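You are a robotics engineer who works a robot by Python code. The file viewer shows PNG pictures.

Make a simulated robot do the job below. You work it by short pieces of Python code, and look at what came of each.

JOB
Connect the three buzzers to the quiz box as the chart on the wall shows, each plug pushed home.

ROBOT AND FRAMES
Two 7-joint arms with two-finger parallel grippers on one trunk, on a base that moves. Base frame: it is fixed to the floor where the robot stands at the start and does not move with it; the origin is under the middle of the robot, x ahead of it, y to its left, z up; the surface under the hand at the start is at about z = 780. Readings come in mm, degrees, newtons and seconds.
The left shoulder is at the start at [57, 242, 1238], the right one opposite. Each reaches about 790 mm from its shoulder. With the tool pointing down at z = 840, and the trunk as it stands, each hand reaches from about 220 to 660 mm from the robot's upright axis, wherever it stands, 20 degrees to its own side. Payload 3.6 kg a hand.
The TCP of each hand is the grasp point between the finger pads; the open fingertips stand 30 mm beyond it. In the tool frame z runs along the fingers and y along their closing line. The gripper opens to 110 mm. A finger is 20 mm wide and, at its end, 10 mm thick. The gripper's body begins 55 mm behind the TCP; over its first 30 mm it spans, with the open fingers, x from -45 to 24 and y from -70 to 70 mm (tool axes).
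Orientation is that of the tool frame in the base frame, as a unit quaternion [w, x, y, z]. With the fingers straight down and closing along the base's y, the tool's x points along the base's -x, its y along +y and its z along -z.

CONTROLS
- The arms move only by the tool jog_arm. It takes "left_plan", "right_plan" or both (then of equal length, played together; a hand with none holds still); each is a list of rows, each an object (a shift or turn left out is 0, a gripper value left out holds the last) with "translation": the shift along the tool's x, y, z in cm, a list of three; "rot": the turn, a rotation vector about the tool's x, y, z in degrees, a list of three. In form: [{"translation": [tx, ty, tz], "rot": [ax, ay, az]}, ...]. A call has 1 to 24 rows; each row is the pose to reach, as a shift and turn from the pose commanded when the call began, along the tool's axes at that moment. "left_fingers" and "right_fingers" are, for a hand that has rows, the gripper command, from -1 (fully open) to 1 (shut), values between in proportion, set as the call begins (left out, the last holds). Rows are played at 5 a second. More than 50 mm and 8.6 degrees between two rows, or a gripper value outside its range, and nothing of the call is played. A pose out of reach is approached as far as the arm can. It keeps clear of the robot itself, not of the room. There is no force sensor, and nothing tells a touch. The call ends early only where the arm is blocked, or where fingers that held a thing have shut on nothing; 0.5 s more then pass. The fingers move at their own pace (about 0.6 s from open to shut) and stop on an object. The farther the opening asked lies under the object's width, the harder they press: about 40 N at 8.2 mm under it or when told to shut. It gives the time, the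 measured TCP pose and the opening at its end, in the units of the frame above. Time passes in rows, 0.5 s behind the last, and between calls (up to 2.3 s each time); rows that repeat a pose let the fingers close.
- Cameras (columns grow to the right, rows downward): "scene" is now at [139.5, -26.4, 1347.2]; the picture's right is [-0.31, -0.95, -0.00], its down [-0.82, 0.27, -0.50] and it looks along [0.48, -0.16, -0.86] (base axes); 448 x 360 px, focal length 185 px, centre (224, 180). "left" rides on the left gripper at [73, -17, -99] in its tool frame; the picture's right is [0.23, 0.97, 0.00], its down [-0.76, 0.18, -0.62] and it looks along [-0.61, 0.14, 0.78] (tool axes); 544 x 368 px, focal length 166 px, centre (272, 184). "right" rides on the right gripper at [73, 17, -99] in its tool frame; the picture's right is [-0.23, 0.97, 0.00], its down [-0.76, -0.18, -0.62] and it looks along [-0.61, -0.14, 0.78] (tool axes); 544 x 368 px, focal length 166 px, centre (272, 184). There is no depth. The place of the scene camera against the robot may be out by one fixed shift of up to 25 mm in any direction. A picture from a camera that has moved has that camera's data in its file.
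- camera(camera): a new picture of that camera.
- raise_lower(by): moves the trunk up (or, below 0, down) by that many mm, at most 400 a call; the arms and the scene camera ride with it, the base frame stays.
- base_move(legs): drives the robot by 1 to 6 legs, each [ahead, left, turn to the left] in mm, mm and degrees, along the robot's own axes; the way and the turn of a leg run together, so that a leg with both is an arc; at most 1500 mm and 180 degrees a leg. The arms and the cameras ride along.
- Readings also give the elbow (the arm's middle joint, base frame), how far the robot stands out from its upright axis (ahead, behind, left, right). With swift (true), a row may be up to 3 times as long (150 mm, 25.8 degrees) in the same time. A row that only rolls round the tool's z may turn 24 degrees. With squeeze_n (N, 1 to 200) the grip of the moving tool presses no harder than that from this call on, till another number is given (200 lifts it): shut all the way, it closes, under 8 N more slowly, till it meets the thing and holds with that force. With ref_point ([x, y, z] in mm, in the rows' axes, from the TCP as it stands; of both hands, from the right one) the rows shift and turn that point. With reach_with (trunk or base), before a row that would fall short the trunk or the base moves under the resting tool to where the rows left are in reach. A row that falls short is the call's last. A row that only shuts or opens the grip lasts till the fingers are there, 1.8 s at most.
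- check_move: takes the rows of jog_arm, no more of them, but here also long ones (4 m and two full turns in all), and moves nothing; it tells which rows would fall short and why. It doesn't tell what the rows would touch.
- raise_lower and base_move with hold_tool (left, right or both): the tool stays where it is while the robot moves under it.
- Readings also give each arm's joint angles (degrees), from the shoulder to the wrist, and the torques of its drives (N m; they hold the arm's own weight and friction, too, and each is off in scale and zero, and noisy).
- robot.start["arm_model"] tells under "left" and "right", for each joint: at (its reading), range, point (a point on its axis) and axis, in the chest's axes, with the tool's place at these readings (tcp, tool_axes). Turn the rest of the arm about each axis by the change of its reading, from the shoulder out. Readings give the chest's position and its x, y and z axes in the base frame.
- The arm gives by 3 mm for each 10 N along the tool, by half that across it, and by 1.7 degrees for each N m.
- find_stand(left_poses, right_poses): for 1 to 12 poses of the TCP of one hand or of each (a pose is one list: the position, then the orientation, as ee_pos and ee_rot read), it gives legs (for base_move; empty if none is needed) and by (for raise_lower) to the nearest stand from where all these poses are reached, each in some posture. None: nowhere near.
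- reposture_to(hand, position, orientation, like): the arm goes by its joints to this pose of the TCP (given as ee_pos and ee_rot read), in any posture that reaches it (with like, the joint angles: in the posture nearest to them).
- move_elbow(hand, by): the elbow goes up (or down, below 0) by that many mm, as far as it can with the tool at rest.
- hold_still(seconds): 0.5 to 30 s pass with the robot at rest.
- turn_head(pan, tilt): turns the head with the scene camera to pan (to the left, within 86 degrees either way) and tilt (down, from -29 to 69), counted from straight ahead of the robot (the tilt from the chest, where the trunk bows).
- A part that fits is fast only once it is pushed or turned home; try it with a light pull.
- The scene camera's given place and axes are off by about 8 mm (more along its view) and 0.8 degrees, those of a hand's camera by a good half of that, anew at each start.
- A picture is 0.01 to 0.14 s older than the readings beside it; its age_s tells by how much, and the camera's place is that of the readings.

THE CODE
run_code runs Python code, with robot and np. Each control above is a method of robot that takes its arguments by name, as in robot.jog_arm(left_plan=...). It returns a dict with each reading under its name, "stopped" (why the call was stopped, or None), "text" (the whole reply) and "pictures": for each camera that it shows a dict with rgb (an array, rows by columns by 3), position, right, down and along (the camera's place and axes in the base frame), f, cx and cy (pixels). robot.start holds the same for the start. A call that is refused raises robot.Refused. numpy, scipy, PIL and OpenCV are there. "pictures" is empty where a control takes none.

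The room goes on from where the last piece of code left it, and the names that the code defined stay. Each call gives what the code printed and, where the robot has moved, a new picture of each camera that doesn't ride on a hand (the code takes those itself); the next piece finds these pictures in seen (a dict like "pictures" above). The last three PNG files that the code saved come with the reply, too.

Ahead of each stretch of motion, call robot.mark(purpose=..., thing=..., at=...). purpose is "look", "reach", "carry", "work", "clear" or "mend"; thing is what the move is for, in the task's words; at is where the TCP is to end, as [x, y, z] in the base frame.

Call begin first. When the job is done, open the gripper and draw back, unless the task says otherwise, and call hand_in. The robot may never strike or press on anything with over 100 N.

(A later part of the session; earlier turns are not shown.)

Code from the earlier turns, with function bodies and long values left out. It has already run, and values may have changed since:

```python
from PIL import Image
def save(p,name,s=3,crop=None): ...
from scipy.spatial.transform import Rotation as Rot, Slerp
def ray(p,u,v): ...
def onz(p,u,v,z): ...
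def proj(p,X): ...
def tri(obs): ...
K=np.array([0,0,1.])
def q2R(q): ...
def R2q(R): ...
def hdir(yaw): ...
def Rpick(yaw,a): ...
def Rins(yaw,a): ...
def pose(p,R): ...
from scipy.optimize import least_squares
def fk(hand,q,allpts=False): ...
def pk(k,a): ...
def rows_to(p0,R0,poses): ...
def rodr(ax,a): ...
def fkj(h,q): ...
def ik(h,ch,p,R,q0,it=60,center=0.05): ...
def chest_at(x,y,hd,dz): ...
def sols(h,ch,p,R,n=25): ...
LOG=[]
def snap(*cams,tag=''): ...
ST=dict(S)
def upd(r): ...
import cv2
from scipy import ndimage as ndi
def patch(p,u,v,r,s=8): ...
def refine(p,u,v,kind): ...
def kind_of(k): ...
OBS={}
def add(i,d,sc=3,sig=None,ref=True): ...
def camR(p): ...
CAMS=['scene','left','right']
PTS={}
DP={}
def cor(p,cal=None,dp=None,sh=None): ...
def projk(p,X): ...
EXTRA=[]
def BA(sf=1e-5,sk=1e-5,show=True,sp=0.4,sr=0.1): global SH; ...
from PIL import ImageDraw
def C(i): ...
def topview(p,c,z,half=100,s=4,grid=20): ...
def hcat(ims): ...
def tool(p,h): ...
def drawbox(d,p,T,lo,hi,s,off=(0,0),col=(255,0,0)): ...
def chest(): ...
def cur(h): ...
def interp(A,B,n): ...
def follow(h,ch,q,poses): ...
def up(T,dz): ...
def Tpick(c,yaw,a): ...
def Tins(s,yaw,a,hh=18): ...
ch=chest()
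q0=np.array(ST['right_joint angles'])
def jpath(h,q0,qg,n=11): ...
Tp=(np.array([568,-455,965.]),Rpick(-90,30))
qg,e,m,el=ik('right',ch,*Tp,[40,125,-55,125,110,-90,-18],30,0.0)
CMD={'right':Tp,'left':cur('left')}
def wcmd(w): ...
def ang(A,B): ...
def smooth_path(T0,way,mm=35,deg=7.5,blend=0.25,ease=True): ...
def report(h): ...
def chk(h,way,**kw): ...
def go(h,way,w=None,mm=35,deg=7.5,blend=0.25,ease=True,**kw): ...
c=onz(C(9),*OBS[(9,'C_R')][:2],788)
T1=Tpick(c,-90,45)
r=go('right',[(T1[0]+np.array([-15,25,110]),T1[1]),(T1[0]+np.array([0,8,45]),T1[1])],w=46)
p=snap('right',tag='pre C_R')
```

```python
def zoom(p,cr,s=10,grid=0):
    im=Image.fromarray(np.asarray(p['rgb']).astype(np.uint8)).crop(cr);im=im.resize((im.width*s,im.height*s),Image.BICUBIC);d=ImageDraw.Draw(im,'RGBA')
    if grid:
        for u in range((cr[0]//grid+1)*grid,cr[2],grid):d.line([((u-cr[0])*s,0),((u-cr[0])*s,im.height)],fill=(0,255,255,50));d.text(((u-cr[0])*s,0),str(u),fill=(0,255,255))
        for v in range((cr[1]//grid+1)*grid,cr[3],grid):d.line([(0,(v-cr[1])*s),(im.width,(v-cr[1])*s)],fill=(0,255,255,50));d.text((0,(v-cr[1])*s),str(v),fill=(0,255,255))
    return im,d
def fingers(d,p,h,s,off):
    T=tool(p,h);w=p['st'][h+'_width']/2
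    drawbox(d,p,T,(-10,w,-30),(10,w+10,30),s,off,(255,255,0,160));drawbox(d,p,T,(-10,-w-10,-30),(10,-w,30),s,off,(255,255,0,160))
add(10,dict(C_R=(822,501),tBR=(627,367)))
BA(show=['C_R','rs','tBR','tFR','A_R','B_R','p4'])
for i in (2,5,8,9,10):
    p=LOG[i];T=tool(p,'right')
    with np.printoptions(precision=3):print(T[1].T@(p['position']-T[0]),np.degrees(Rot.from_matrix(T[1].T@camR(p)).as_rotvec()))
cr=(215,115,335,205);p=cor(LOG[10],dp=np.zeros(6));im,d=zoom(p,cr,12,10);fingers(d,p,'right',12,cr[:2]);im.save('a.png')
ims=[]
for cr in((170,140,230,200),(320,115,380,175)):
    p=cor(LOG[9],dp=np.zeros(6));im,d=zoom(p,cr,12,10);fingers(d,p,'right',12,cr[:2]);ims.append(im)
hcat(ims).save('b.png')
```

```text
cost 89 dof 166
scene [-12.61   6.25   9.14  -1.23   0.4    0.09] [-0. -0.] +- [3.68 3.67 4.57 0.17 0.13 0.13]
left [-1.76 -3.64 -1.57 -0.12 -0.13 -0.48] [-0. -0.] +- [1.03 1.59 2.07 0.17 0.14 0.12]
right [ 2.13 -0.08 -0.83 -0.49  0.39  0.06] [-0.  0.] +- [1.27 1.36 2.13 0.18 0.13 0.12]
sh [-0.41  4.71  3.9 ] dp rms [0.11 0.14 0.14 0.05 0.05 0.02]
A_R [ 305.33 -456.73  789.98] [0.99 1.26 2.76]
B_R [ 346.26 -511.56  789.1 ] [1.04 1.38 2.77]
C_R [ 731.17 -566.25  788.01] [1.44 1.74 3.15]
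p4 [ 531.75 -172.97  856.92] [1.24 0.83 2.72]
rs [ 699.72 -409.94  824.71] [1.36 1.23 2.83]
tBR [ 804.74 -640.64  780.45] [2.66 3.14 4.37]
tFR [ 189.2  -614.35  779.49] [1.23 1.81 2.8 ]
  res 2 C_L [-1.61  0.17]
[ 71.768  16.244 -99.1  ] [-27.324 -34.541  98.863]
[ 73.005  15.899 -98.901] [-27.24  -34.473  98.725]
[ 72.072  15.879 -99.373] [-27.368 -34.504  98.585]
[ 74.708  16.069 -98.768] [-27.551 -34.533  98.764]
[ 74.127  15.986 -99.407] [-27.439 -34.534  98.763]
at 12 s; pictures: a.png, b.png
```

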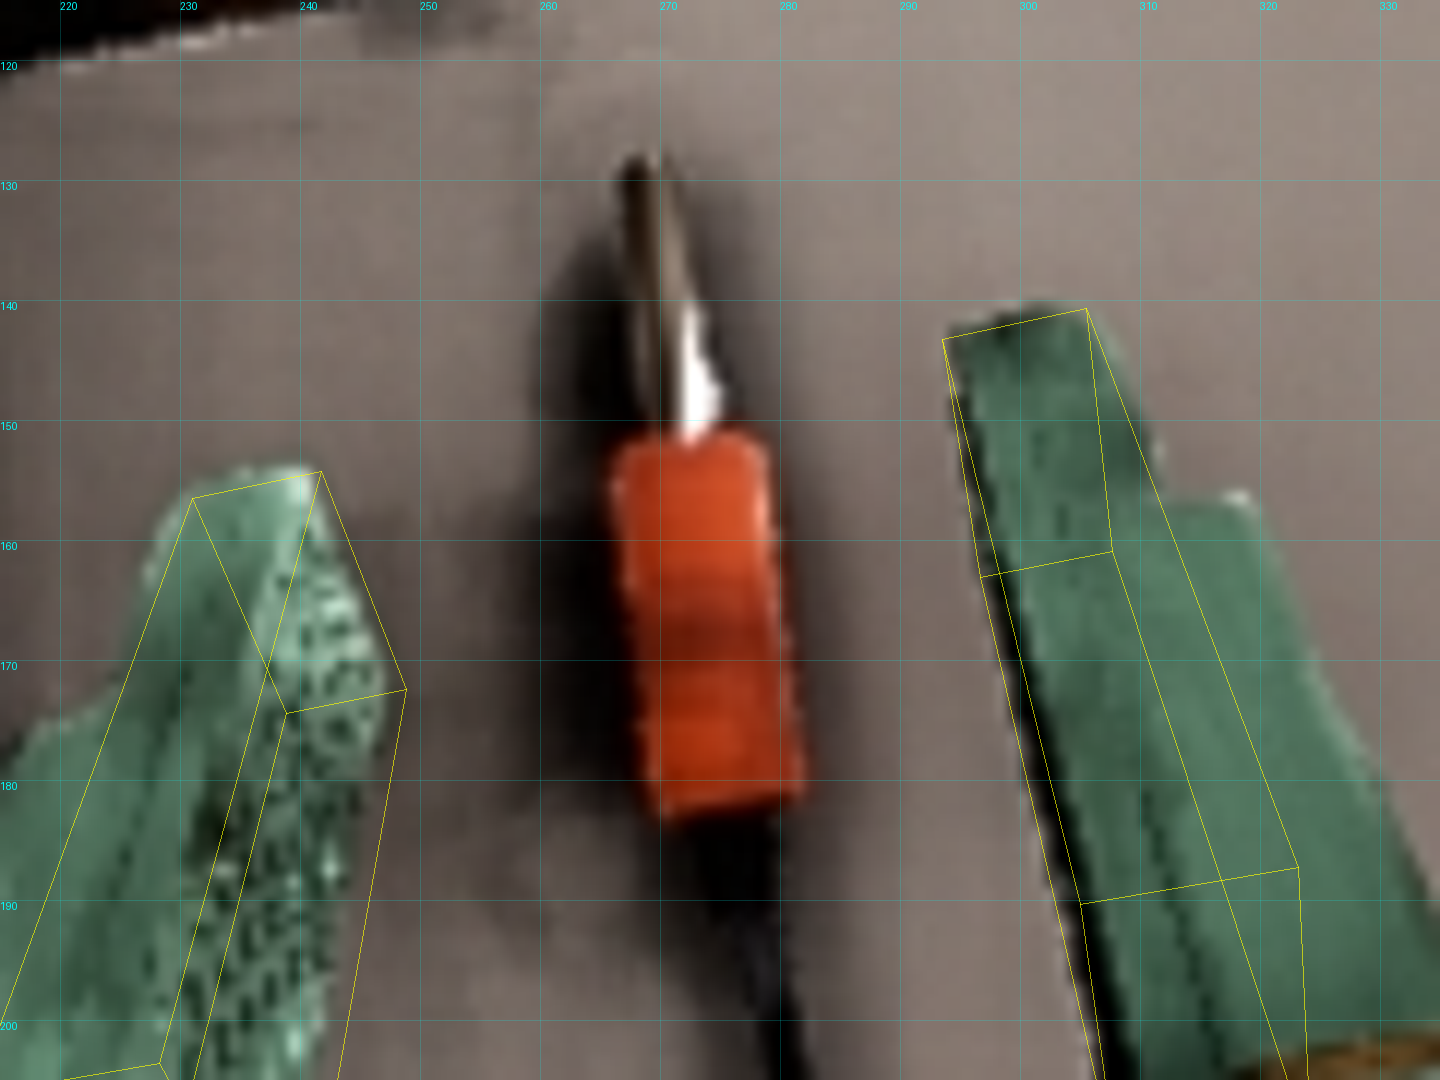

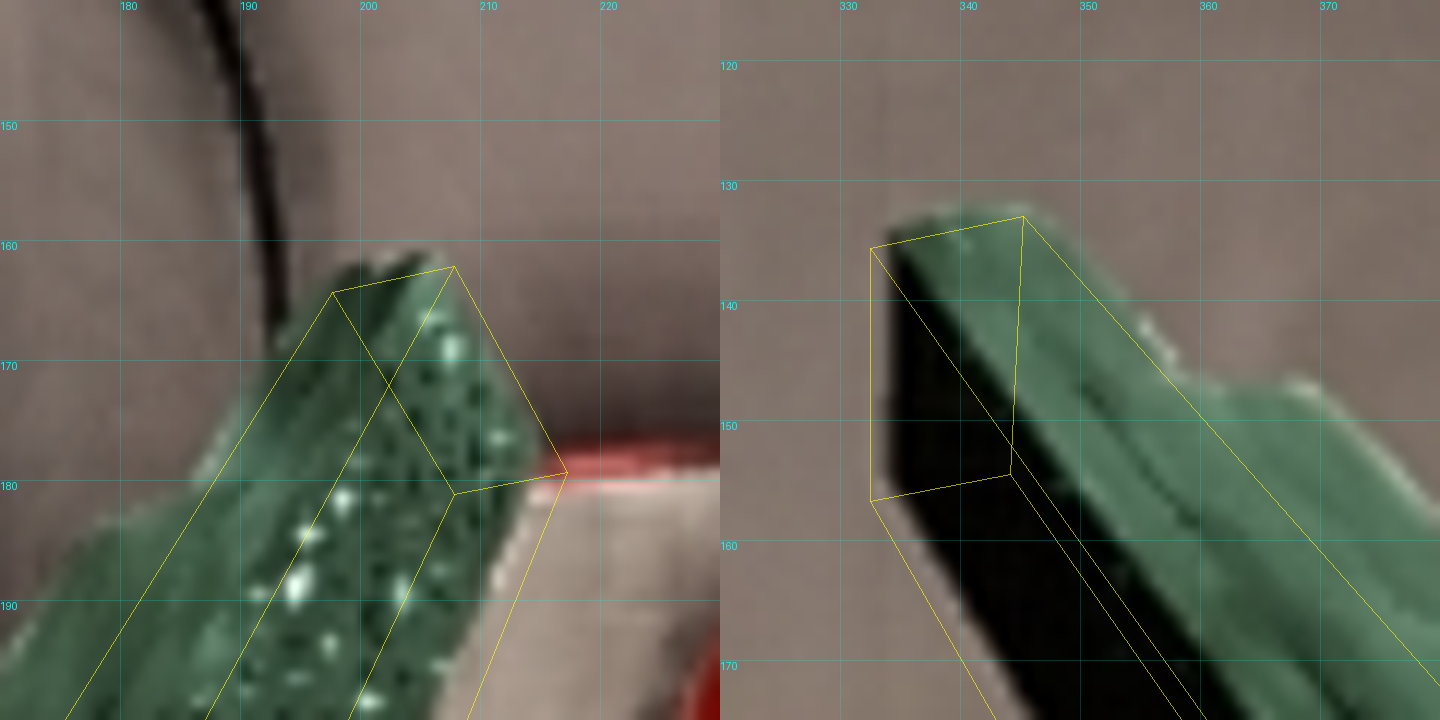

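```python
snap('left','right','scene',tag='same')
for p in LOG:
    if p['cam']=='scene':continue
    h=p['cam'];T=tool(p,h)
    a,B,_,_=fkj(h,p['st'][h+'_joint angles']);Rc_=np.array(p['st']['chest axes']).T
    with np.printoptions(precision=2):print(p['id'],h,p['position'],T[1].T@(p['position']-T[0]),p['position']-T[0]-T[1]@np.array([73,17 if h=='right' else -17,-99]),np.degrees(Rot.from_matrix(T[1].T@camR(p)).as_rotvec()),'fk-ee',Rc_@a+p['st']['chest position']-T[0])
print(robot.camera(camera='right')['text'])
print(np.abs(LOG[10]['rgb'].astype(float)-LOG[12]['rgb']).mean())
```

```text
pic 11 left same
pic 12 right same
pic 13 scene same
1 left [ 338.6  -49.3 1209.9] [ 72.63 -15.96 -98.53] [ 0.37  1.04 -0.47] [-32.38 -25.83  73.77] fk-ee [-0.84  1.6  -0.57]
2 right [ 195.  -375.9 1203.2] [ 71.77  16.24 -99.1 ] [ 1.23 -0.75  0.1 ] [-27.32 -34.54  98.86] fk-ee [ 0.58  0.24 -0.73]
4 left [ 338.4  -49.  1090.8] [ 71.23 -15.06 -98.37] [ 1.76  1.94 -0.62] [-32.34 -25.8   73.78] fk-ee [ 0.51  0.84 -0.04]
5 right [ 205.3 -376.8 1079.6] [ 73.01  15.9  -98.9 ] [-0.01 -1.1  -0.09] [-27.24 -34.47  98.73] fk-ee [-0.01 -0.88 -0.13]
7 left [ 368.8   76.1 1090.6] [  74.27  -17.85 -100.  ] [-0.53 -1.43  1.  ] [-32.6  -25.62  73.83] fk-ee [-1.29 -0.76  0.29]
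8 right [ 453.8 -265.2 1079.3] [ 72.07  15.88 -99.37] [ 1.42 -0.36  0.34] [-27.37 -34.5   98.58] fk-ee [-0.2  -0.05 -1.09]
9 right [ 551.5 -470.2 1088.1] [ 74.71  16.07 -98.77] [ 0.94 -1.59  0.66] [-27.55 -34.53  98.76] fk-ee [ 0.03 -0.15 -1.06]
10 right [ 714.  -526.5  969.7] [ 74.13  15.99 -99.41] [ 1.02 -0.51  1.08] [-27.44 -34.53  98.76] fk-ee [ 0.6   1.13 -0.99]
11 left [ 368.8   76.1 1090.5] [ 74.35 -17.79 -99.9 ] [-0.63 -1.43  0.9 ] [-32.59 -25.63  73.82] fk-ee [-1.09 -0.45  0.13]
12 right [ 714.  -526.5  969.7] [ 74.13  15.99 -99.41] [ 1.02 -0.51  1.08] [-27.44 -34.53  98.76] fk-ee [ 0.6   1.13 -0.99]
taken
3.0115938698849103
at 12 s; pictures: none, as the robot has not moved
```

```python
from scipy.spatial import ConvexHull
def contour(p,u,v,r=45,s=4,frac=0.5):
    im,X,Y=patch(p,u,v,r,s);g=im[...,0]-0.5*(im[...,1]+im[...,2]);D=np.hypot(X-u,Y-v)
    k=np.argmax(np.where(D<2,g,-1e9));top=np.median(g[D<2]);bg=np.median(g)
    L,n=ndi.label(g>bg+(top-bg)*0.35);m=L==L.flat[k];top=np.median(g[m])
    L,n=ndi.label(g>bg+(top-bg)*frac);m=ndi.binary_fill_holes(L==L.flat[k])
    c=max(cv2.findContours(m.astype(np.uint8),cv2.RETR_EXTERNAL,cv2.CHAIN_APPROX_NONE)[0],key=len)[:,0]
    return np.c_[X[c[:,1],c[:,0]],Y[c[:,1],c[:,0]]][::4]
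TH=np.linspace(0,2*np.pi,48,endpoint=False)
def circ(c,d,r):
    e1=np.cross(d,[0.31,0.45,0.83]);e1/=np.linalg.norm(e1);e2=np.cross(d,e1)
    return c+r*(np.cos(TH)[:,None]*e1+np.sin(TH)[:,None]*e2)
def sil(p,c,d,r,L):
    uv=proj(p,np.r_[circ(c+d*L/2,d,r),circ(c-d*L/2,d,r)]);H=ConvexHull(uv);return H,uv
def sres(p,c,d,r,L,pts):
    H,_=sil(p,c,d,r,L);return (pts@H.equations[:,:2].T+H.equations[:,2]).max(1)
for k,ids,yaw in(('C_R',[8,9,10],-90),('B_R',[5,9],-90),('A_R',[5,9],-90),('A_L',[4,7],90),('B_L',[4,7],90)):
    cs={i:contour(LOG[i],*OBS[(i,k)][:2]) for i in ids}
    for i in ids:
        s=least_squares(lambda x:sres(C(i),np.r_[x[:2],788],hdir(x[2]),x[3],x[4],cs[i]),np.r_[PTS[k][:2],yaw,8,36],loss='soft_l1',f_scale=.3)
        with np.printoptions(precision=2):print(k,i,s.x,np.std(s.fun).round(2))
print(onz(C(10),268.6,127.8,788),onz(C(9),1241/3,212/3,788),onz(C(9),1327/3,305/3,788))
```

```text
C_R 8 [ 731.34 -541.6   -90.95    7.04   76.56] 0.73
C_R 9 [ 731.   -564.83  -92.36    7.38   31.17] 0.38
C_R 10 [ 731.33 -565.87  -92.81    7.05   32.83] 0.26
B_R 5 [ 346.66 -511.89  -90.21    7.6    30.05] 0.14
B_R 9 [ 345.9  -511.22  -93.16    6.34   33.21] 0.25
A_R 5 [ 305.59 -457.17  -86.2     7.51   30.53] 0.22
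A_R 9 [ 304.4  -456.47  -89.04    6.08   33.54] 0.27
A_L 4 [276.72 212.52  90.6    7.13  24.31] 0.62
A_L 7 [275.41 208.91  91.41   7.    24.58] 0.65
B_L 4 [377.49 156.38  89.66   7.6   29.78] 0.74
B_L 7 [377.24 156.44  92.82   6.83  31.33] 0.42
[ 730.  -612.3  788. ] [ 343.1 -558.7  788. ] [ 306.2 -504.7  788. ]
at 12 s; pictures: none, as the robot has not moved
```

```python
MOUNT={}
for h in('left','right'):
    Rm=Rot.from_matrix([tool(p,h)[1].T@camR(p) for p in LOG if p['cam']==h and p['tag']!='same']).mean().as_matrix()
    MOUNT[h]=(np.array([73,16.5 if h=='right' else -16.5,-99.]),Rm)
def camtool(p):
    o,Rm=MOUNT[p['cam']];R=Rot.from_matrix(camR(p)@Rm.T).as_matrix();return np.array(p['position'])-R@o,R
def intool(p,cal=None):
    o,Rm=MOUNT[p['cam']];q=dict(p);q.update(position=o,right=Rm[:,0],down=Rm[:,1],along=Rm[:,2]);return cor(q,cal,np.zeros(6))
def sample(p,uv):
    a=np.asarray(p['rgb']).astype(float)
    return np.stack([ndi.map_coordinates(a[...,c],[uv[...,1]-.5,uv[...,0]-.5],order=3,mode='nearest') for c in range(3)],-1)
def edge(p,a,b,rng_=4):
    t=np.linspace(0,1,15)[:,None,None];d=(b-a)/np.linalg.norm(b-a);n=np.array([-d[1],d[0]]);s=np.arange(-rng_,rng_+.01,.1)
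    pr=sample(p,a+(b-a)*t+n*s[None,:,None]).mean(0);g=np.linalg.norm(np.gradient(pr,axis=0),axis=1);k=g.argmax();m=(np.abs(s-s[k])<1.2)&(g>g[k]*.4)
    o=(s[m]*g[m]).sum()/g[m].sum();return (a+b)/2+n*o,n,o,g[k]*10
FE=[]
for i in(2,5,8,9,10,12,1,4,7):
    p=LOG[i];h=p['cam'];q=intool(p);w=p['st'][h+'_width']/2;out=[]
    for sg in(-1,1):
        for nm,A,B in(('end',(6,sg*w,30),(-6,sg*w,30)),('back',(-10,sg*w,22),(-10,sg*w,-5)),('top',(10,sg*(w+2),30),(10,sg*(w+7),30))):
            uv,n,o,g=edge(p,proj(q,A),proj(q,B));out.append('%s%+d %.2f(%d)'%(nm,sg,o,g));FE.append((i,nm,sg,(np.array(A)+B)/2,uv,n,g))
    print(i,h,w,' '.join(out))
```

```text
2 right 54.95 end-1 0.79(63) back-1 0.76(37) top-1 0.20(109) end+1 -1.53(50) back+1 -1.47(144) top+1 -0.30(151)
5 right 54.95 end-1 -0.07(29) back-1 1.37(98) top-1 0.20(63) end+1 -1.52(59) back+1 -1.55(71) top+1 -0.29(126)
8 right 54.95 end-1 0.96(122) back-1 1.28(72) top-1 0.19(103) end+1 -1.73(18) back+1 2.32(60) top+1 -0.34(101)
9 right 54.95 end-1 2.85(24) back-1 1.37(117) top-1 -0.09(93) end+1 -1.92(127) back+1 -2.03(140) top+1 0.34(64)
10 right 22.9 end-1 0.54(112) back-1 3.25(39) top-1 0.35(55) end+1 -0.63(103) back+1 -0.90(132) top+1 0.09(114)
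12 right 22.9 end-1 0.54(110) back-1 3.25(39) top-1 0.35(52) end+1 -0.66(101) back+1 -0.90(129) top+1 0.10(112)
1 left 55.0 end-1 1.97(56) back-1 2.03(48) top-1 -1.05(133) end+1 -1.89(108) back+1 -0.05(19) top+1 1.30(42)
4 left 55.0 end-1 2.10(73) back-1 1.15(42) top-1 -1.25(119) end+1 -1.28(49) back+1 -0.60(56) top+1 1.17(101)
7 left 55.0 end-1 1.82(74) back-1 1.76(36) top-1 -1.16(24) end+1 2.00(30) back+1 -0.50(43) top+1 1.30(71)
at 12 s; pictures: none, as the robot has not moved
```

```python
good=[(8,'end',-1),(2,'end',-1),(9,'end',1),(5,'end',1),(10,'end',-1),(10,'end',1),(2,'top',-1),(2,'top',1),(10,'top',1),(10,'top',-1),(1,'end',-1),(4,'end',-1),(1,'end',1),(1,'top',-1),(4,'top',1)]
FG=[f for f in FE if f[:3] in good]
def fres(cal,X):
    out=[]
    for i,nm,sg,Pt,uv,n,g in FG:
        q=intool(LOG[i],cal[CAMS.index(LOG[i]['cam'])]);out.append((proj(q,Pt)-uv)@n/(0.3 if nm=='end' else 0.7))
    return np.array(out)
def boxres(cal,X):
    return np.r_[(X['p1']-2*X['p2']+X['p3'])/.2,(X['p2']-2*X['p3']+X['p4'])/.2,(X['p1'][2]-X['p4'][2])/.2,(X['l1'][2]-X['l4'][2])/.2,(X['gs'][2]-X['ys'][2])/.2,(X['rs'][2]-X['ys'][2])/.2,[(X[k][2]-X['C_R'][2])/.7 for k in('A_L','B_L','C_L','A_R','B_R')],[(X[k][2]+7.3-X['C_R'][2])/.7 for k in('tFR','tFL','tBR')]]
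EXTRA[:]=[fres,boxres]
BA(sp=0.6)
```

```text
cost 103 dof 199
scene [-13.17   6.96  10.23  -1.18   0.49   0.06] [-0. -0.] +- [3.69 3.66 4.56 0.13 0.12 0.1 ]
left [-1.09 -5.35  2.15 -0.15 -0.27 -0.52] [-0. -0.] +- [0.31 0.51 0.43 0.14 0.09 0.09]
right [ 1.91 -0.39  2.25 -0.41  0.39  0.02] [-0.  0.] +- [0.24 0.44 0.35 0.13 0.08 0.09]
sh [0.04 5.24 1.85] dp rms [0.27 0.27 0.27 0.05 0.05 0.02]
A_L [277.7  209.49 786.2 ] [0.87 1.11 0.97]
A_R [ 306.   -457.26  786.51] [0.71 0.73 0.89]
B_L [378.16 156.23 786.13] [0.76 0.9  0.89]
B_R [ 347.01 -511.99  786.12] [0.75 0.79 0.9 ]
C_L [756.02 102.92 785.73] [1.87 1.25 1.02]
C_R [ 731.68 -566.41  785.96] [0.74 0.83 0.78]
cBL [839.69   8.21 906.92] [10.42  1.7   4.39]
cBR [ 827.73 -354.5   905.8 ] [19.53 10.86 10.95]
gs [570.8  150.68 822.13] [1.01 0.8  0.78]
l1 [470.96  39.2  832.89] [0.65 0.51 0.69]
l2 [468.39 -30.98 833.01] [0.59 0.43 0.66]
l3 [ 466.2  -100.87  832.88] [0.62 0.44 0.72]
l4 [ 463.54 -170.81  832.9 ] [0.56 0.47 0.72]
p1 [540.9   36.76 852.62] [0.73 0.49 0.65]
p2 [538.39 -33.23 852.64] [0.63 0.42 0.64]
p3 [ 535.86 -103.21  852.65] [0.56 0.39 0.64]
p4 [ 533.32 -173.15  852.65] [0.55 0.44 0.65]
rs [ 700.43 -410.17  822.14] [0.73 0.63 0.77]
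tBR [ 804.88 -640.45  778.63] [1.21 1.33 1.03]
tFL [227.83 317.41 778.62] [1.24 1.81 1.04]
tFR [ 190.58 -614.03  778.06] [0.98 1.13 0.95]
ys [ 549.41 -341.18  822.16] [0.55 0.51 0.77]
  res 2 C_L [-1.41  0.24]
  res 7 A_L [0.02 1.3 ]
at 12 s; pictures: none, as the robot has not moved
```

```python
ZP=786.0;HC=6.6
def Gpt(a):
    s,c=np.sin(np.radians(a)),np.cos(np.radians(a));return np.array([-10,0,30])+HC*np.array([s,0,-c])+np.array([c,0,s])*HC*(c/s-s/c)/2
def pind(a): return np.array([np.cos(np.radians(a)),0,np.sin(np.radians(a))])
def Tpick(c,yaw,a,back=3): R=Rpick(yaw,a);return np.r_[c[:2],ZP]-hdir(yaw)*back-R@Gpt(a),R
def Tins(s,yaw,a,hh=20): R=Rins(yaw,a);return np.array(s,float)+K*hh-R@Gpt(a),R
def truetool(p):
    q=cor(p);t=intool(p);R=camR(q)@camR(t).T;R=Rot.from_matrix(R).as_matrix();return q['position']-R@t['position'],R
def tocmd(h,T,p):
    t=truetool(p);return CMD[h][0]+T[0]-t[0],T[1]@t[1].T@CMD[h][1]
def fitlying(i,c0,yaw0,ret=False):
    q=C(i);uv=proj(q,np.r_[c0[:2],ZP]);cs=contour(LOG[i],*uv)
    s=least_squares(lambda x:sres(q,np.r_[x[:2],ZP],hdir(x[2]),x[3],x[4],cs),np.r_[c0[:2],yaw0,7.2,33],loss='soft_l1',f_scale=.3)
    with np.printoptions(precision=2):print('lying',i,s.x,np.std(s.fun).round(2))
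    return s.x
x=fitlying(10,PTS['C_R'],-92);print(onz(C(10),268.6,127.8,ZP))
T1=Tpick(x,-92,45);print(T1[0]);Tc=tocmd('right',T1,LOG[10]);print(Tc[0])
r=go('right',[up(Tc,20),Tc],mm=20)
p=snap('right',tag='at C_R');save(p,'right.png',3)
cr=(215,85,335,205);im,d=zoom(p,cr,9,10);im.save('a.png');print(truetool(p)[0])
```

```text
lying 10 [ 731.82 -566.3   -92.94    7.01   32.65] 0.26
[ 730.5 -612.4  786. ]
[ 732.4 -549.2  807.7]
[ 733.4 -547.6  806.9]
right t 13.6 pos [ 734.4 -546.1  807.3] err [1.  1.5 0.4] ang 0.28 w 45.4 q [26.1, 87.1, -45.4, 71.2, 84.1, -96.0, -26.5] elb [492.9, -456.2, 1086.4] tq [3.29, 15.34, 3.86, -1.25, -0.05, -0.27, 0.12]
pic 14 right at C_R
[ 734.2 -547.8  809.3]
at 14 s; pictures: scene, right.png, a.png
```

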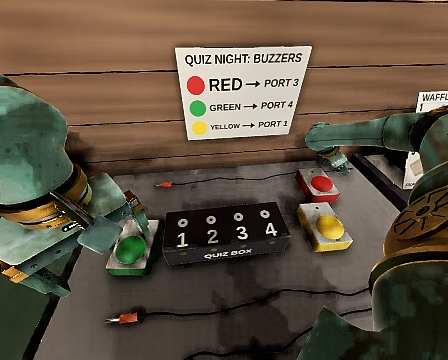

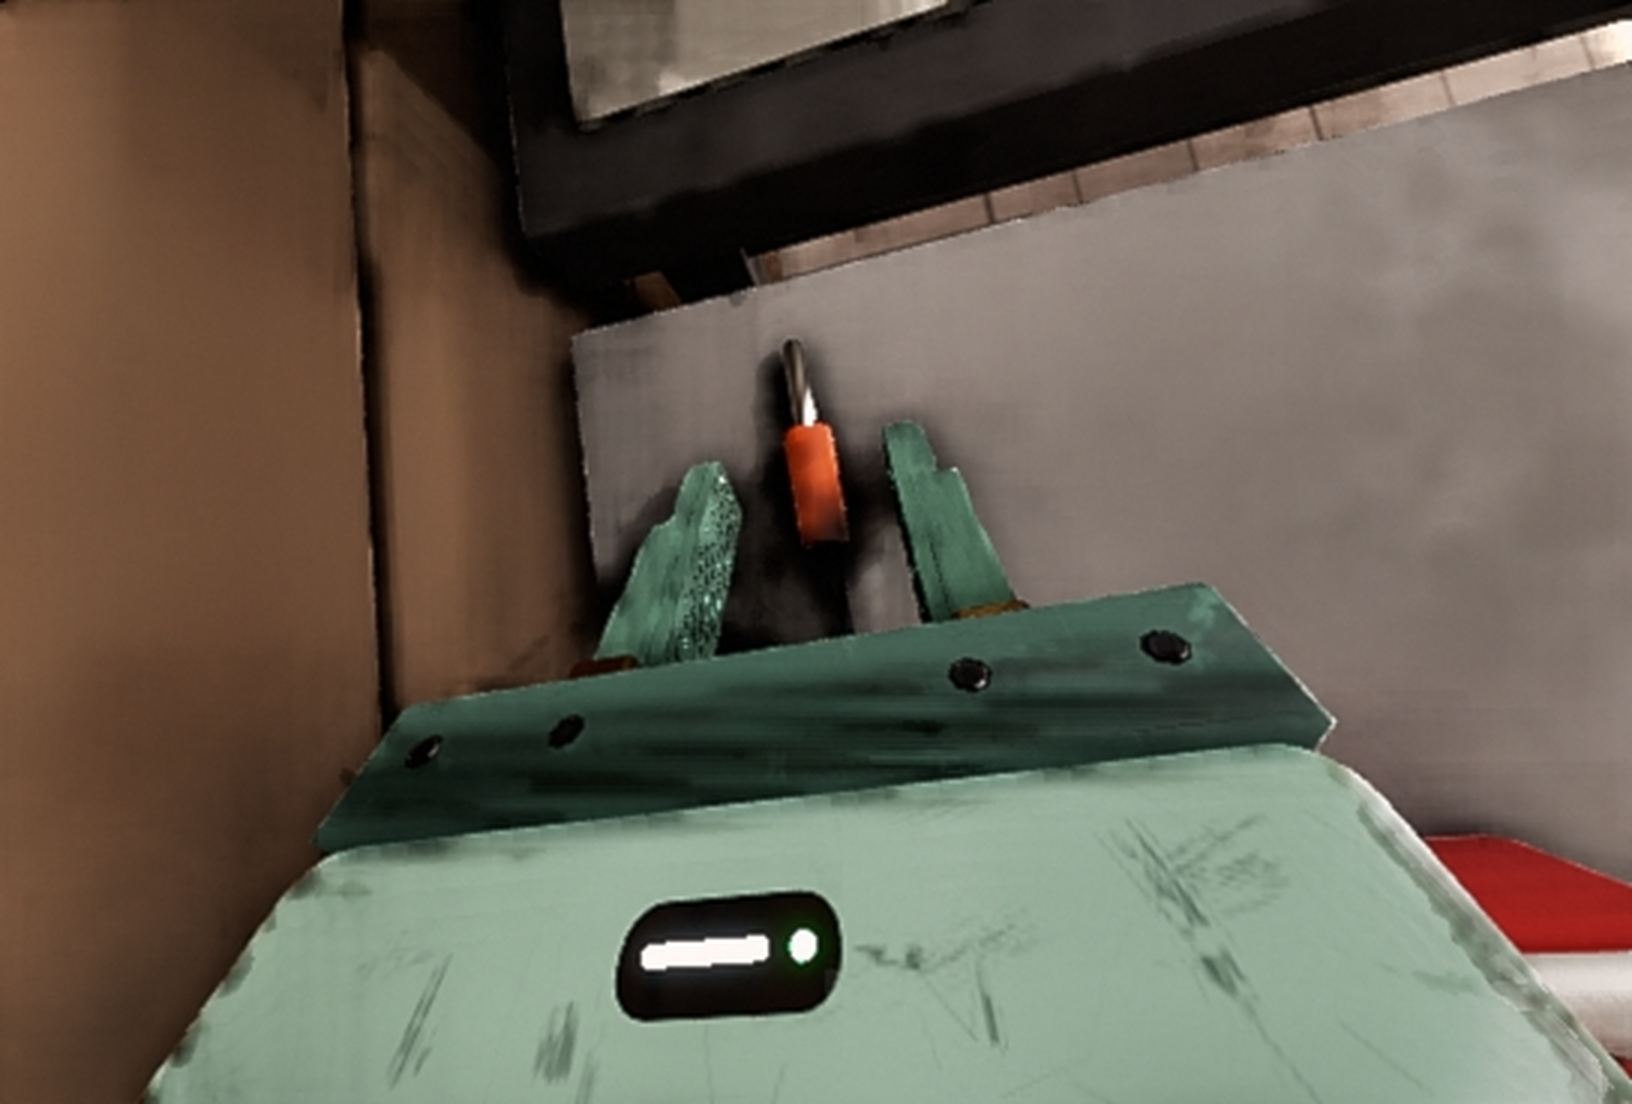

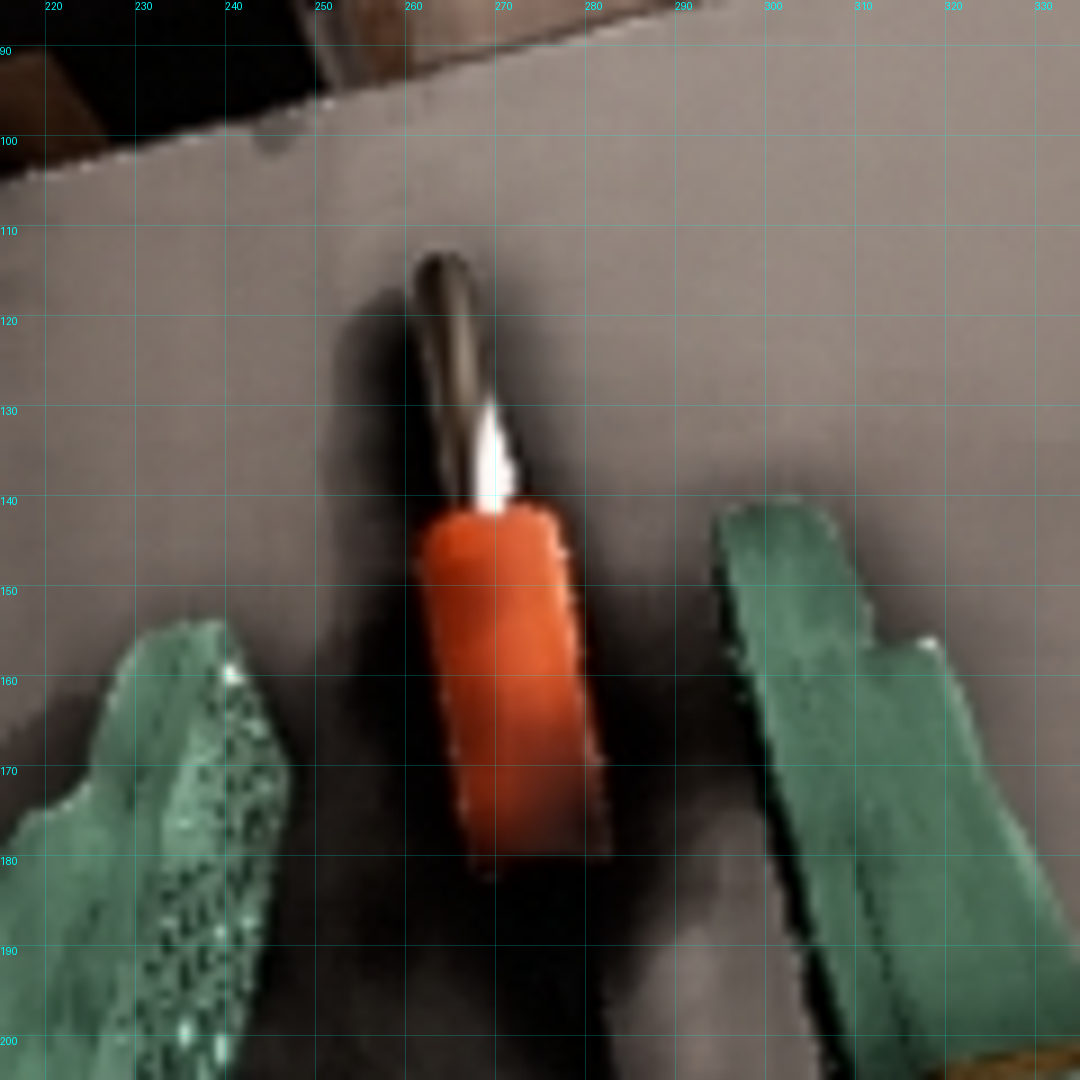

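```python
x=fitlying(14,PTS['C_R'],-92);print(onz(C(14),264.0,112.9,ZP),onz(C(14),275.2,181.5,ZP),onz(C(14),571/3,336/3,778.6))
r=go('right',[(CMD['right'][0]+np.array([-1.5,-0.5,-1.3]),CMD['right'][1])],w=0,squeeze_n=60)
print(r['text'])
p=snap('right',tag='closed C_R');print(truetool(p)[0])
cr=(215,85,335,205);im,d=zoom(p,cr,9,10);im.save('a.png')
```

```text
lying 14 [ 731.59 -568.59  -92.4     6.89   27.82] 0.79
[ 730.1 -612.3  786. ] [ 732.8 -548.3  786. ] [ 806.  -640.   778.6]
right t 14.4 pos [ 731.6 -548.2  808. ] err [-0.3 -0.1  2.4] ang 0.19 w 11.8 q [25.8, 87.4, -45.6, 71.6, 84.4, -96.0, -26.3] elb [491.2, -456.1, 1088.2] tq [4.25, 14.32, 4.42, -1.65, -0.35, 0.13, 0.04]
time: 14.4
left_ee_pos: [417.7, 133.5, 992.2]
left_ee_rot: [0.0, -0.308, 0.951, 0.0]
left_width: 110.0
left_joint angles: [124.0, 7.3, -100.2, 102.4, -98.4, 94.3, -117.1]
left_joint torques: [13.76, 2.98, 8.74, -0.89, -0.2, 0.23, -0.12]
left_elbow: [231.0, 352.0, 1229.3]
right_ee_pos: [731.6, -548.2, 808.0]
right_ee_rot: [-0.276, -0.64, 0.665, -0.267]
right_width: 11.8
right_joint angles: [25.8, 87.4, -45.6, 71.6, 84.4, -96.0, -26.3]
right_joint torques: [4.25, 14.32, 4.42, -1.65, -0.35, 0.13, 0.04]
right_elbow: [491.2, -456.1, 1088.2]
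right joints allow a turn about the tool's z of: [190.0, -140.0]
trunk travel left (down, up): [-234.0, 529.0]
robot x, y, heading: [63.4, -79.2, 35.8]
stands out: [473.0, 317.0, 311.0, 800.0]
chest position: [127.1, -34.9, 1121.2]
chest axes: [[0.7923, 0.5718, -0.213], [-0.5853, 0.8108, -0.0005], [0.1724, 0.1251, 0.977]]
head pan, tilt: [-45.0, 42.0]
pic 15 right closed C_R
[ 732.7 -548.3  809.6]
at 14 s; pictures: scene, a.png
```

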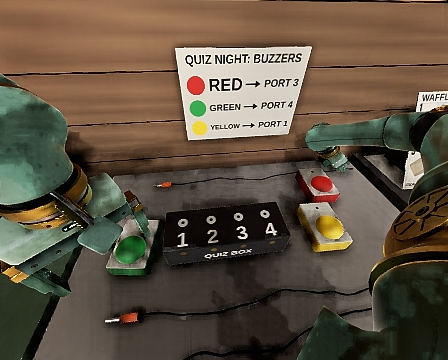

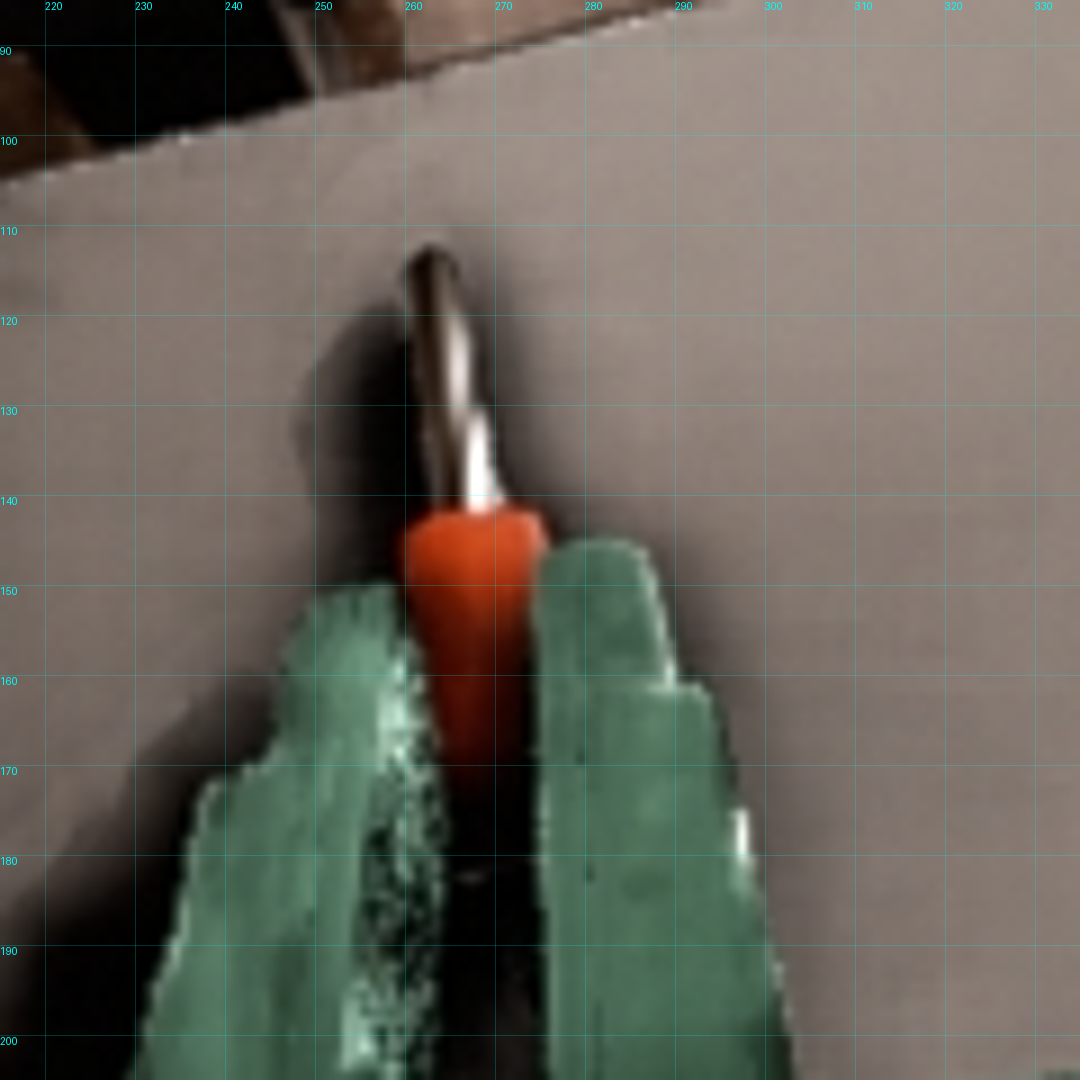

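```python
T2=Tins(PTS['rs'],35,45)
W1=(CMD['right'][0]+np.array([-12,0,75]),CMD['right'][1])
W2=(T2[0]+np.array([0,-45,105]),T2[1])
for p_,R_ in smooth_path(CMD['right'],[W1,W2])[::2]: print(p_,'wrist',p_-R_[:,2]*190,'cam',p_+R_@np.array([90,17,-110]),'tip',p_+R_@(Gpt(45)+pind(45)*50))
chk('right',[W1,W2,T2],deg=8.4,mm=45)
robot.mark(purpose='carry',thing="plug to the red buzzer's socket",at=[float(v) for v in T2[0]])
r=go('right',[W1,W2])
p=snap('right',tag='way red');save(p,'right.png',3);print(ST['chest position'])
cr=(215,85,335,205);im,d=zoom(p,cr,9,10);im.save('a.png')
```

```text
[ 729.2 -548.1  822.4] wrist [ 734.  -413.9  956.8] cam [ 712.5 -533.4  963.8] tip [ 726.9 -612.2  800.7]
[ 719.4 -546.   879.6] wrist [ 723.9 -417.  1019. ] cam [ 700.1 -536.2 1021. ] tip [ 716.3 -609.2  855.4]
[ 713.7 -534.9  893.9] wrist [ 713.4 -435.9 1056.1] cam [ 679.1 -550.  1032. ] tip [ 707.9 -591.6  857.4]
[ 708.3 -523.2  905.6] wrist [ 697.4 -458.9 1084.1] cam [ 655.9 -561.3 1033.2] tip [ 701.8 -570.5  857.6]
[ 702.9 -511.5  917.3] wrist [ 676.3 -483.1 1103.3] cam [ 632.1 -567.9 1028.2] tip [ 698.  -547.3  860.1]
[ 697.5 -499.8  929.1] wrist [ 651.2 -505.9 1113.2] cam [ 608.9 -568.6 1017.9] tip [ 696.3 -522.7  865.4]
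[ 692.1 -488.1  940.8] wrist [ 623.4 -525.3 1114. ] cam [ 587.4 -562.5 1003.9] tip [ 696.5 -497.6  873.9]
[ 686.7 -476.4  952.5] wrist [ 594.3 -539.  1106.2] cam [ 568.7 -549.3  987.8] tip [ 698.3 -472.9  885.9]
[ 682.7 -467.6  961.3] wrist [ 572.6 -544.7 1095.6] cam [ 557.1 -534.8  975.4] tip [ 700.4 -455.2  897.1]
18 rows: every row is in reach
right t 18.2 pos [ 682.4 -468.1  961.1] err [-0.3 -0.5 -0.2] ang 0.18 w 11.8 q [87.2, 130.8, -91.7, 99.1, 145.3, -47.5, -39.3] elb [290.3, -530.2, 1165.0] tq [-3.35, 3.57, 7.52, -1.45, 0.3, 0.35, 0.01]
pic 16 right way red
[128.4, -35.8, 1121.5]
at 18 s; pictures: scene, right.png, a.png
```

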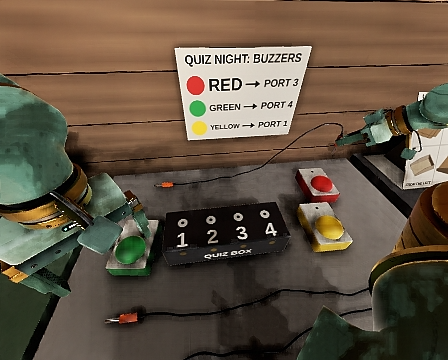

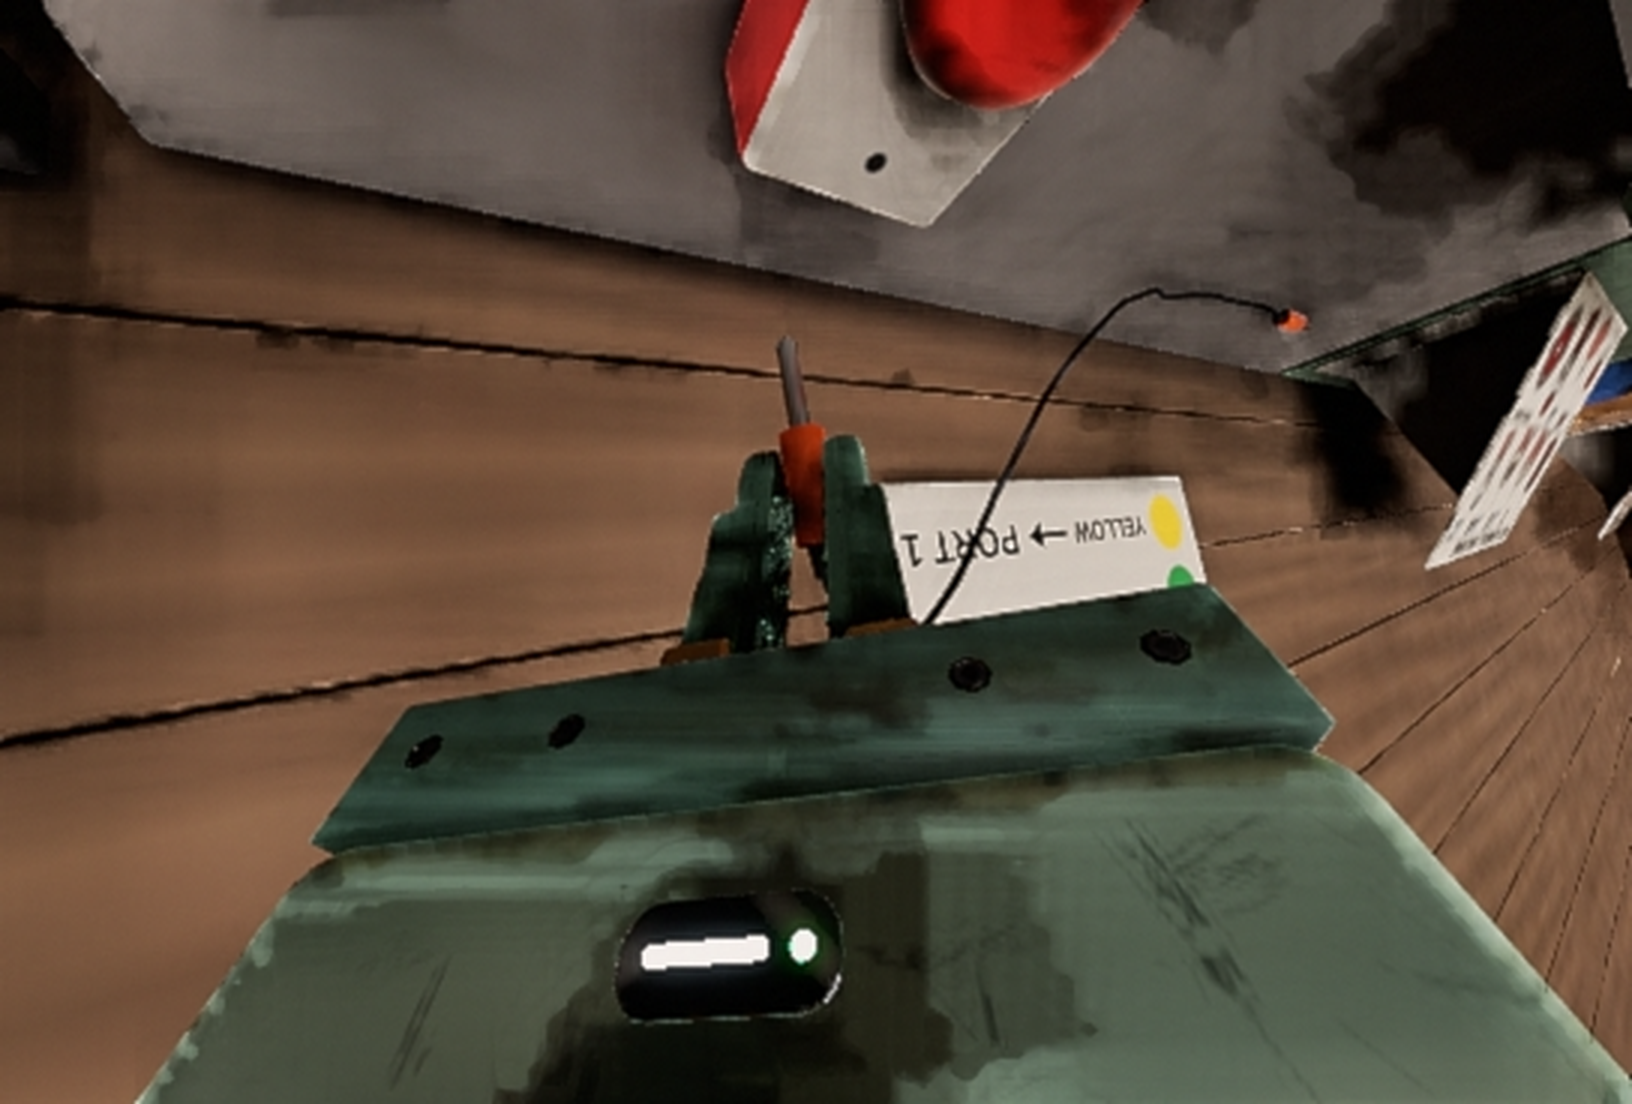

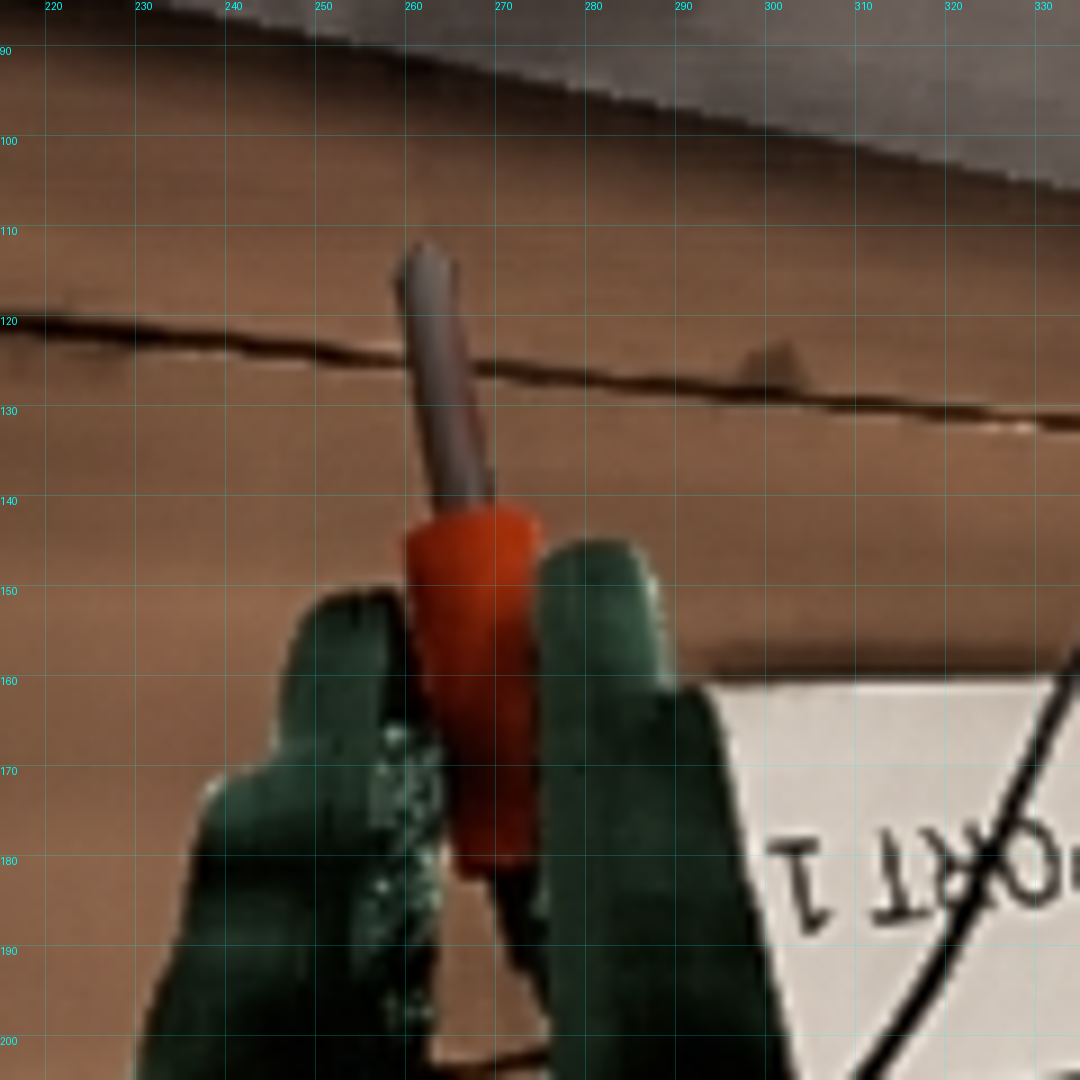

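```python
add(16,dict(rs=(876,162),tBR=(148,144),cBL=(1179,476)))
add(14,dict(tBR=(571,336)))
add(14,dict(C_Rt=(264.0,112.9)),sc=1,sig=.4);add(10,dict(C_Rt=(268.6,127.8)),sc=1,sig=.5);add(9,dict(C_Rt=(529,290)));add(8,dict(C_Rt=(122,421)))
for ex in([boxres],[fres,boxres]):
    EXTRA[:]=ex;BA(sp=0.6,show=['C_R','C_Rt','rs','tBR','p3'])
    with np.printoptions(precision=2):print({i:DP[i] for i in(9,10,14,16)})
    T=truetool(LOG[14]);print('tip in tool',T[1].T@(PTS['C_Rt']-T[0]),'centre',T[1].T@(PTS['C_R']-T[0]))
    q=C(16);print('hole in cam',camR(q).T@(PTS['rs']-q['position']),'tip in cam',camR(C(14)).T@(PTS['C_Rt']-C(14)['position']))
p=snap('scene',tag='way red');im,d=zoom(p,(300,100,400,200),10,10);im.save('a.png')
```

```text
cost 98 dof 197
scene [-12.85   6.88   8.76  -1.22   0.39  -0.  ] [ 0. -0.] +- [3.74 3.69 4.59 0.14 0.13 0.11]
left [-1.55 -4.17 -0.47 -0.15 -0.16 -0.56] [-0. -0.] +- [0.94 1.25 1.03 0.15 0.11 0.11]
right [ 1.    0.23  0.45 -0.48  0.47 -0.02] [-0.  0.] +- [1.07 0.86 0.9  0.14 0.09 0.09]
sh [0.2  4.2  3.42] dp rms [0.19 0.24 0.25 0.04 0.04 0.02]
C_R [ 731.83 -565.53  788.27] [1.18 1.09 1.26]
C_Rt [ 730.69 -611.33  788.11] [1.19 1.51 2.03]
p3 [ 535.57 -103.29  854.95] [0.93 0.65 1.21]
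rs [ 700.3  -409.77  824.43] [1.06 0.8  1.15]
tBR [ 805.46 -638.88  781.01] [1.55 1.36 1.38]
  res 2 C_L [-1.44  0.18]
  res 7 A_L [-0.01  1.3 ]
{9: array([-0.25,  0.05, -0.45,  0.02, -0.06, -0.  ]), 10: array([ 0.34,  0.19, -0.01, -0.02,  0.03, -0.  ]), 14: array([ 0.04, -0.15,  0.07,  0.01,  0.01,  0.01]), 16: array([-0.08,  0.18,  0.03, -0.03, -0.03,  0.02])}
tip in tool [29.7  1.1 59.9] centre [-2.5  1.7 27.3]
hole in cam [  21.6 -140.5  180.4] tip in cam [ -7.4 -64.8 151.7]
cost 112 dof 212
scene [-13.06   6.99  10.01  -1.16   0.5    0.  ] [ 0. -0.] +- [3.68 3.66 4.55 0.13 0.12 0.1 ]
left [-1.05 -5.3   2.03 -0.12 -0.27 -0.58] [-0. -0.] +- [0.3  0.51 0.43 0.14 0.09 0.09]
right [ 1.92 -0.45  2.   -0.45  0.39 -0.04] [-0. -0.] +- [0.24 0.42 0.33 0.13 0.07 0.08]
sh [0.3  5.26 1.61] dp rms [0.27 0.3  0.33 0.05 0.05 0.02]
C_R [ 731.7  -565.79  786.72] [0.66 0.7  0.72]
C_Rt [ 730.35 -611.52  786.94] [0.62 1.16 1.74]
p3 [ 535.59 -103.15  853.18] [0.53 0.38 0.58]
rs [ 700.31 -409.6   822.95] [0.56 0.46 0.61]
tBR [ 805.25 -638.96  779.66] [0.99 1.   0.94]
  res 2 C_L [-1.43  0.2 ]
{9: array([-0.35,  0.42, -0.52, -0.03, -0.08,  0.02]), 10: array([ 0.2 ,  0.54,  0.05, -0.05,  0.02, -0.01]), 14: array([-0.11,  0.15,  0.16, -0.02, -0.  ,  0.  ]), 16: array([-0.46, -0.36, -0.65,  0.06, -0.09, -0.01])}
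tip in tool [29.3  1.7 61. ] centre [-3.1  2.1 28.7]
hole in cam [  21.6 -140.3  180. ] tip in cam [ -7.4 -64.5 151.2]
pic 17 scene way red
at 18 s; pictures: a.png
```

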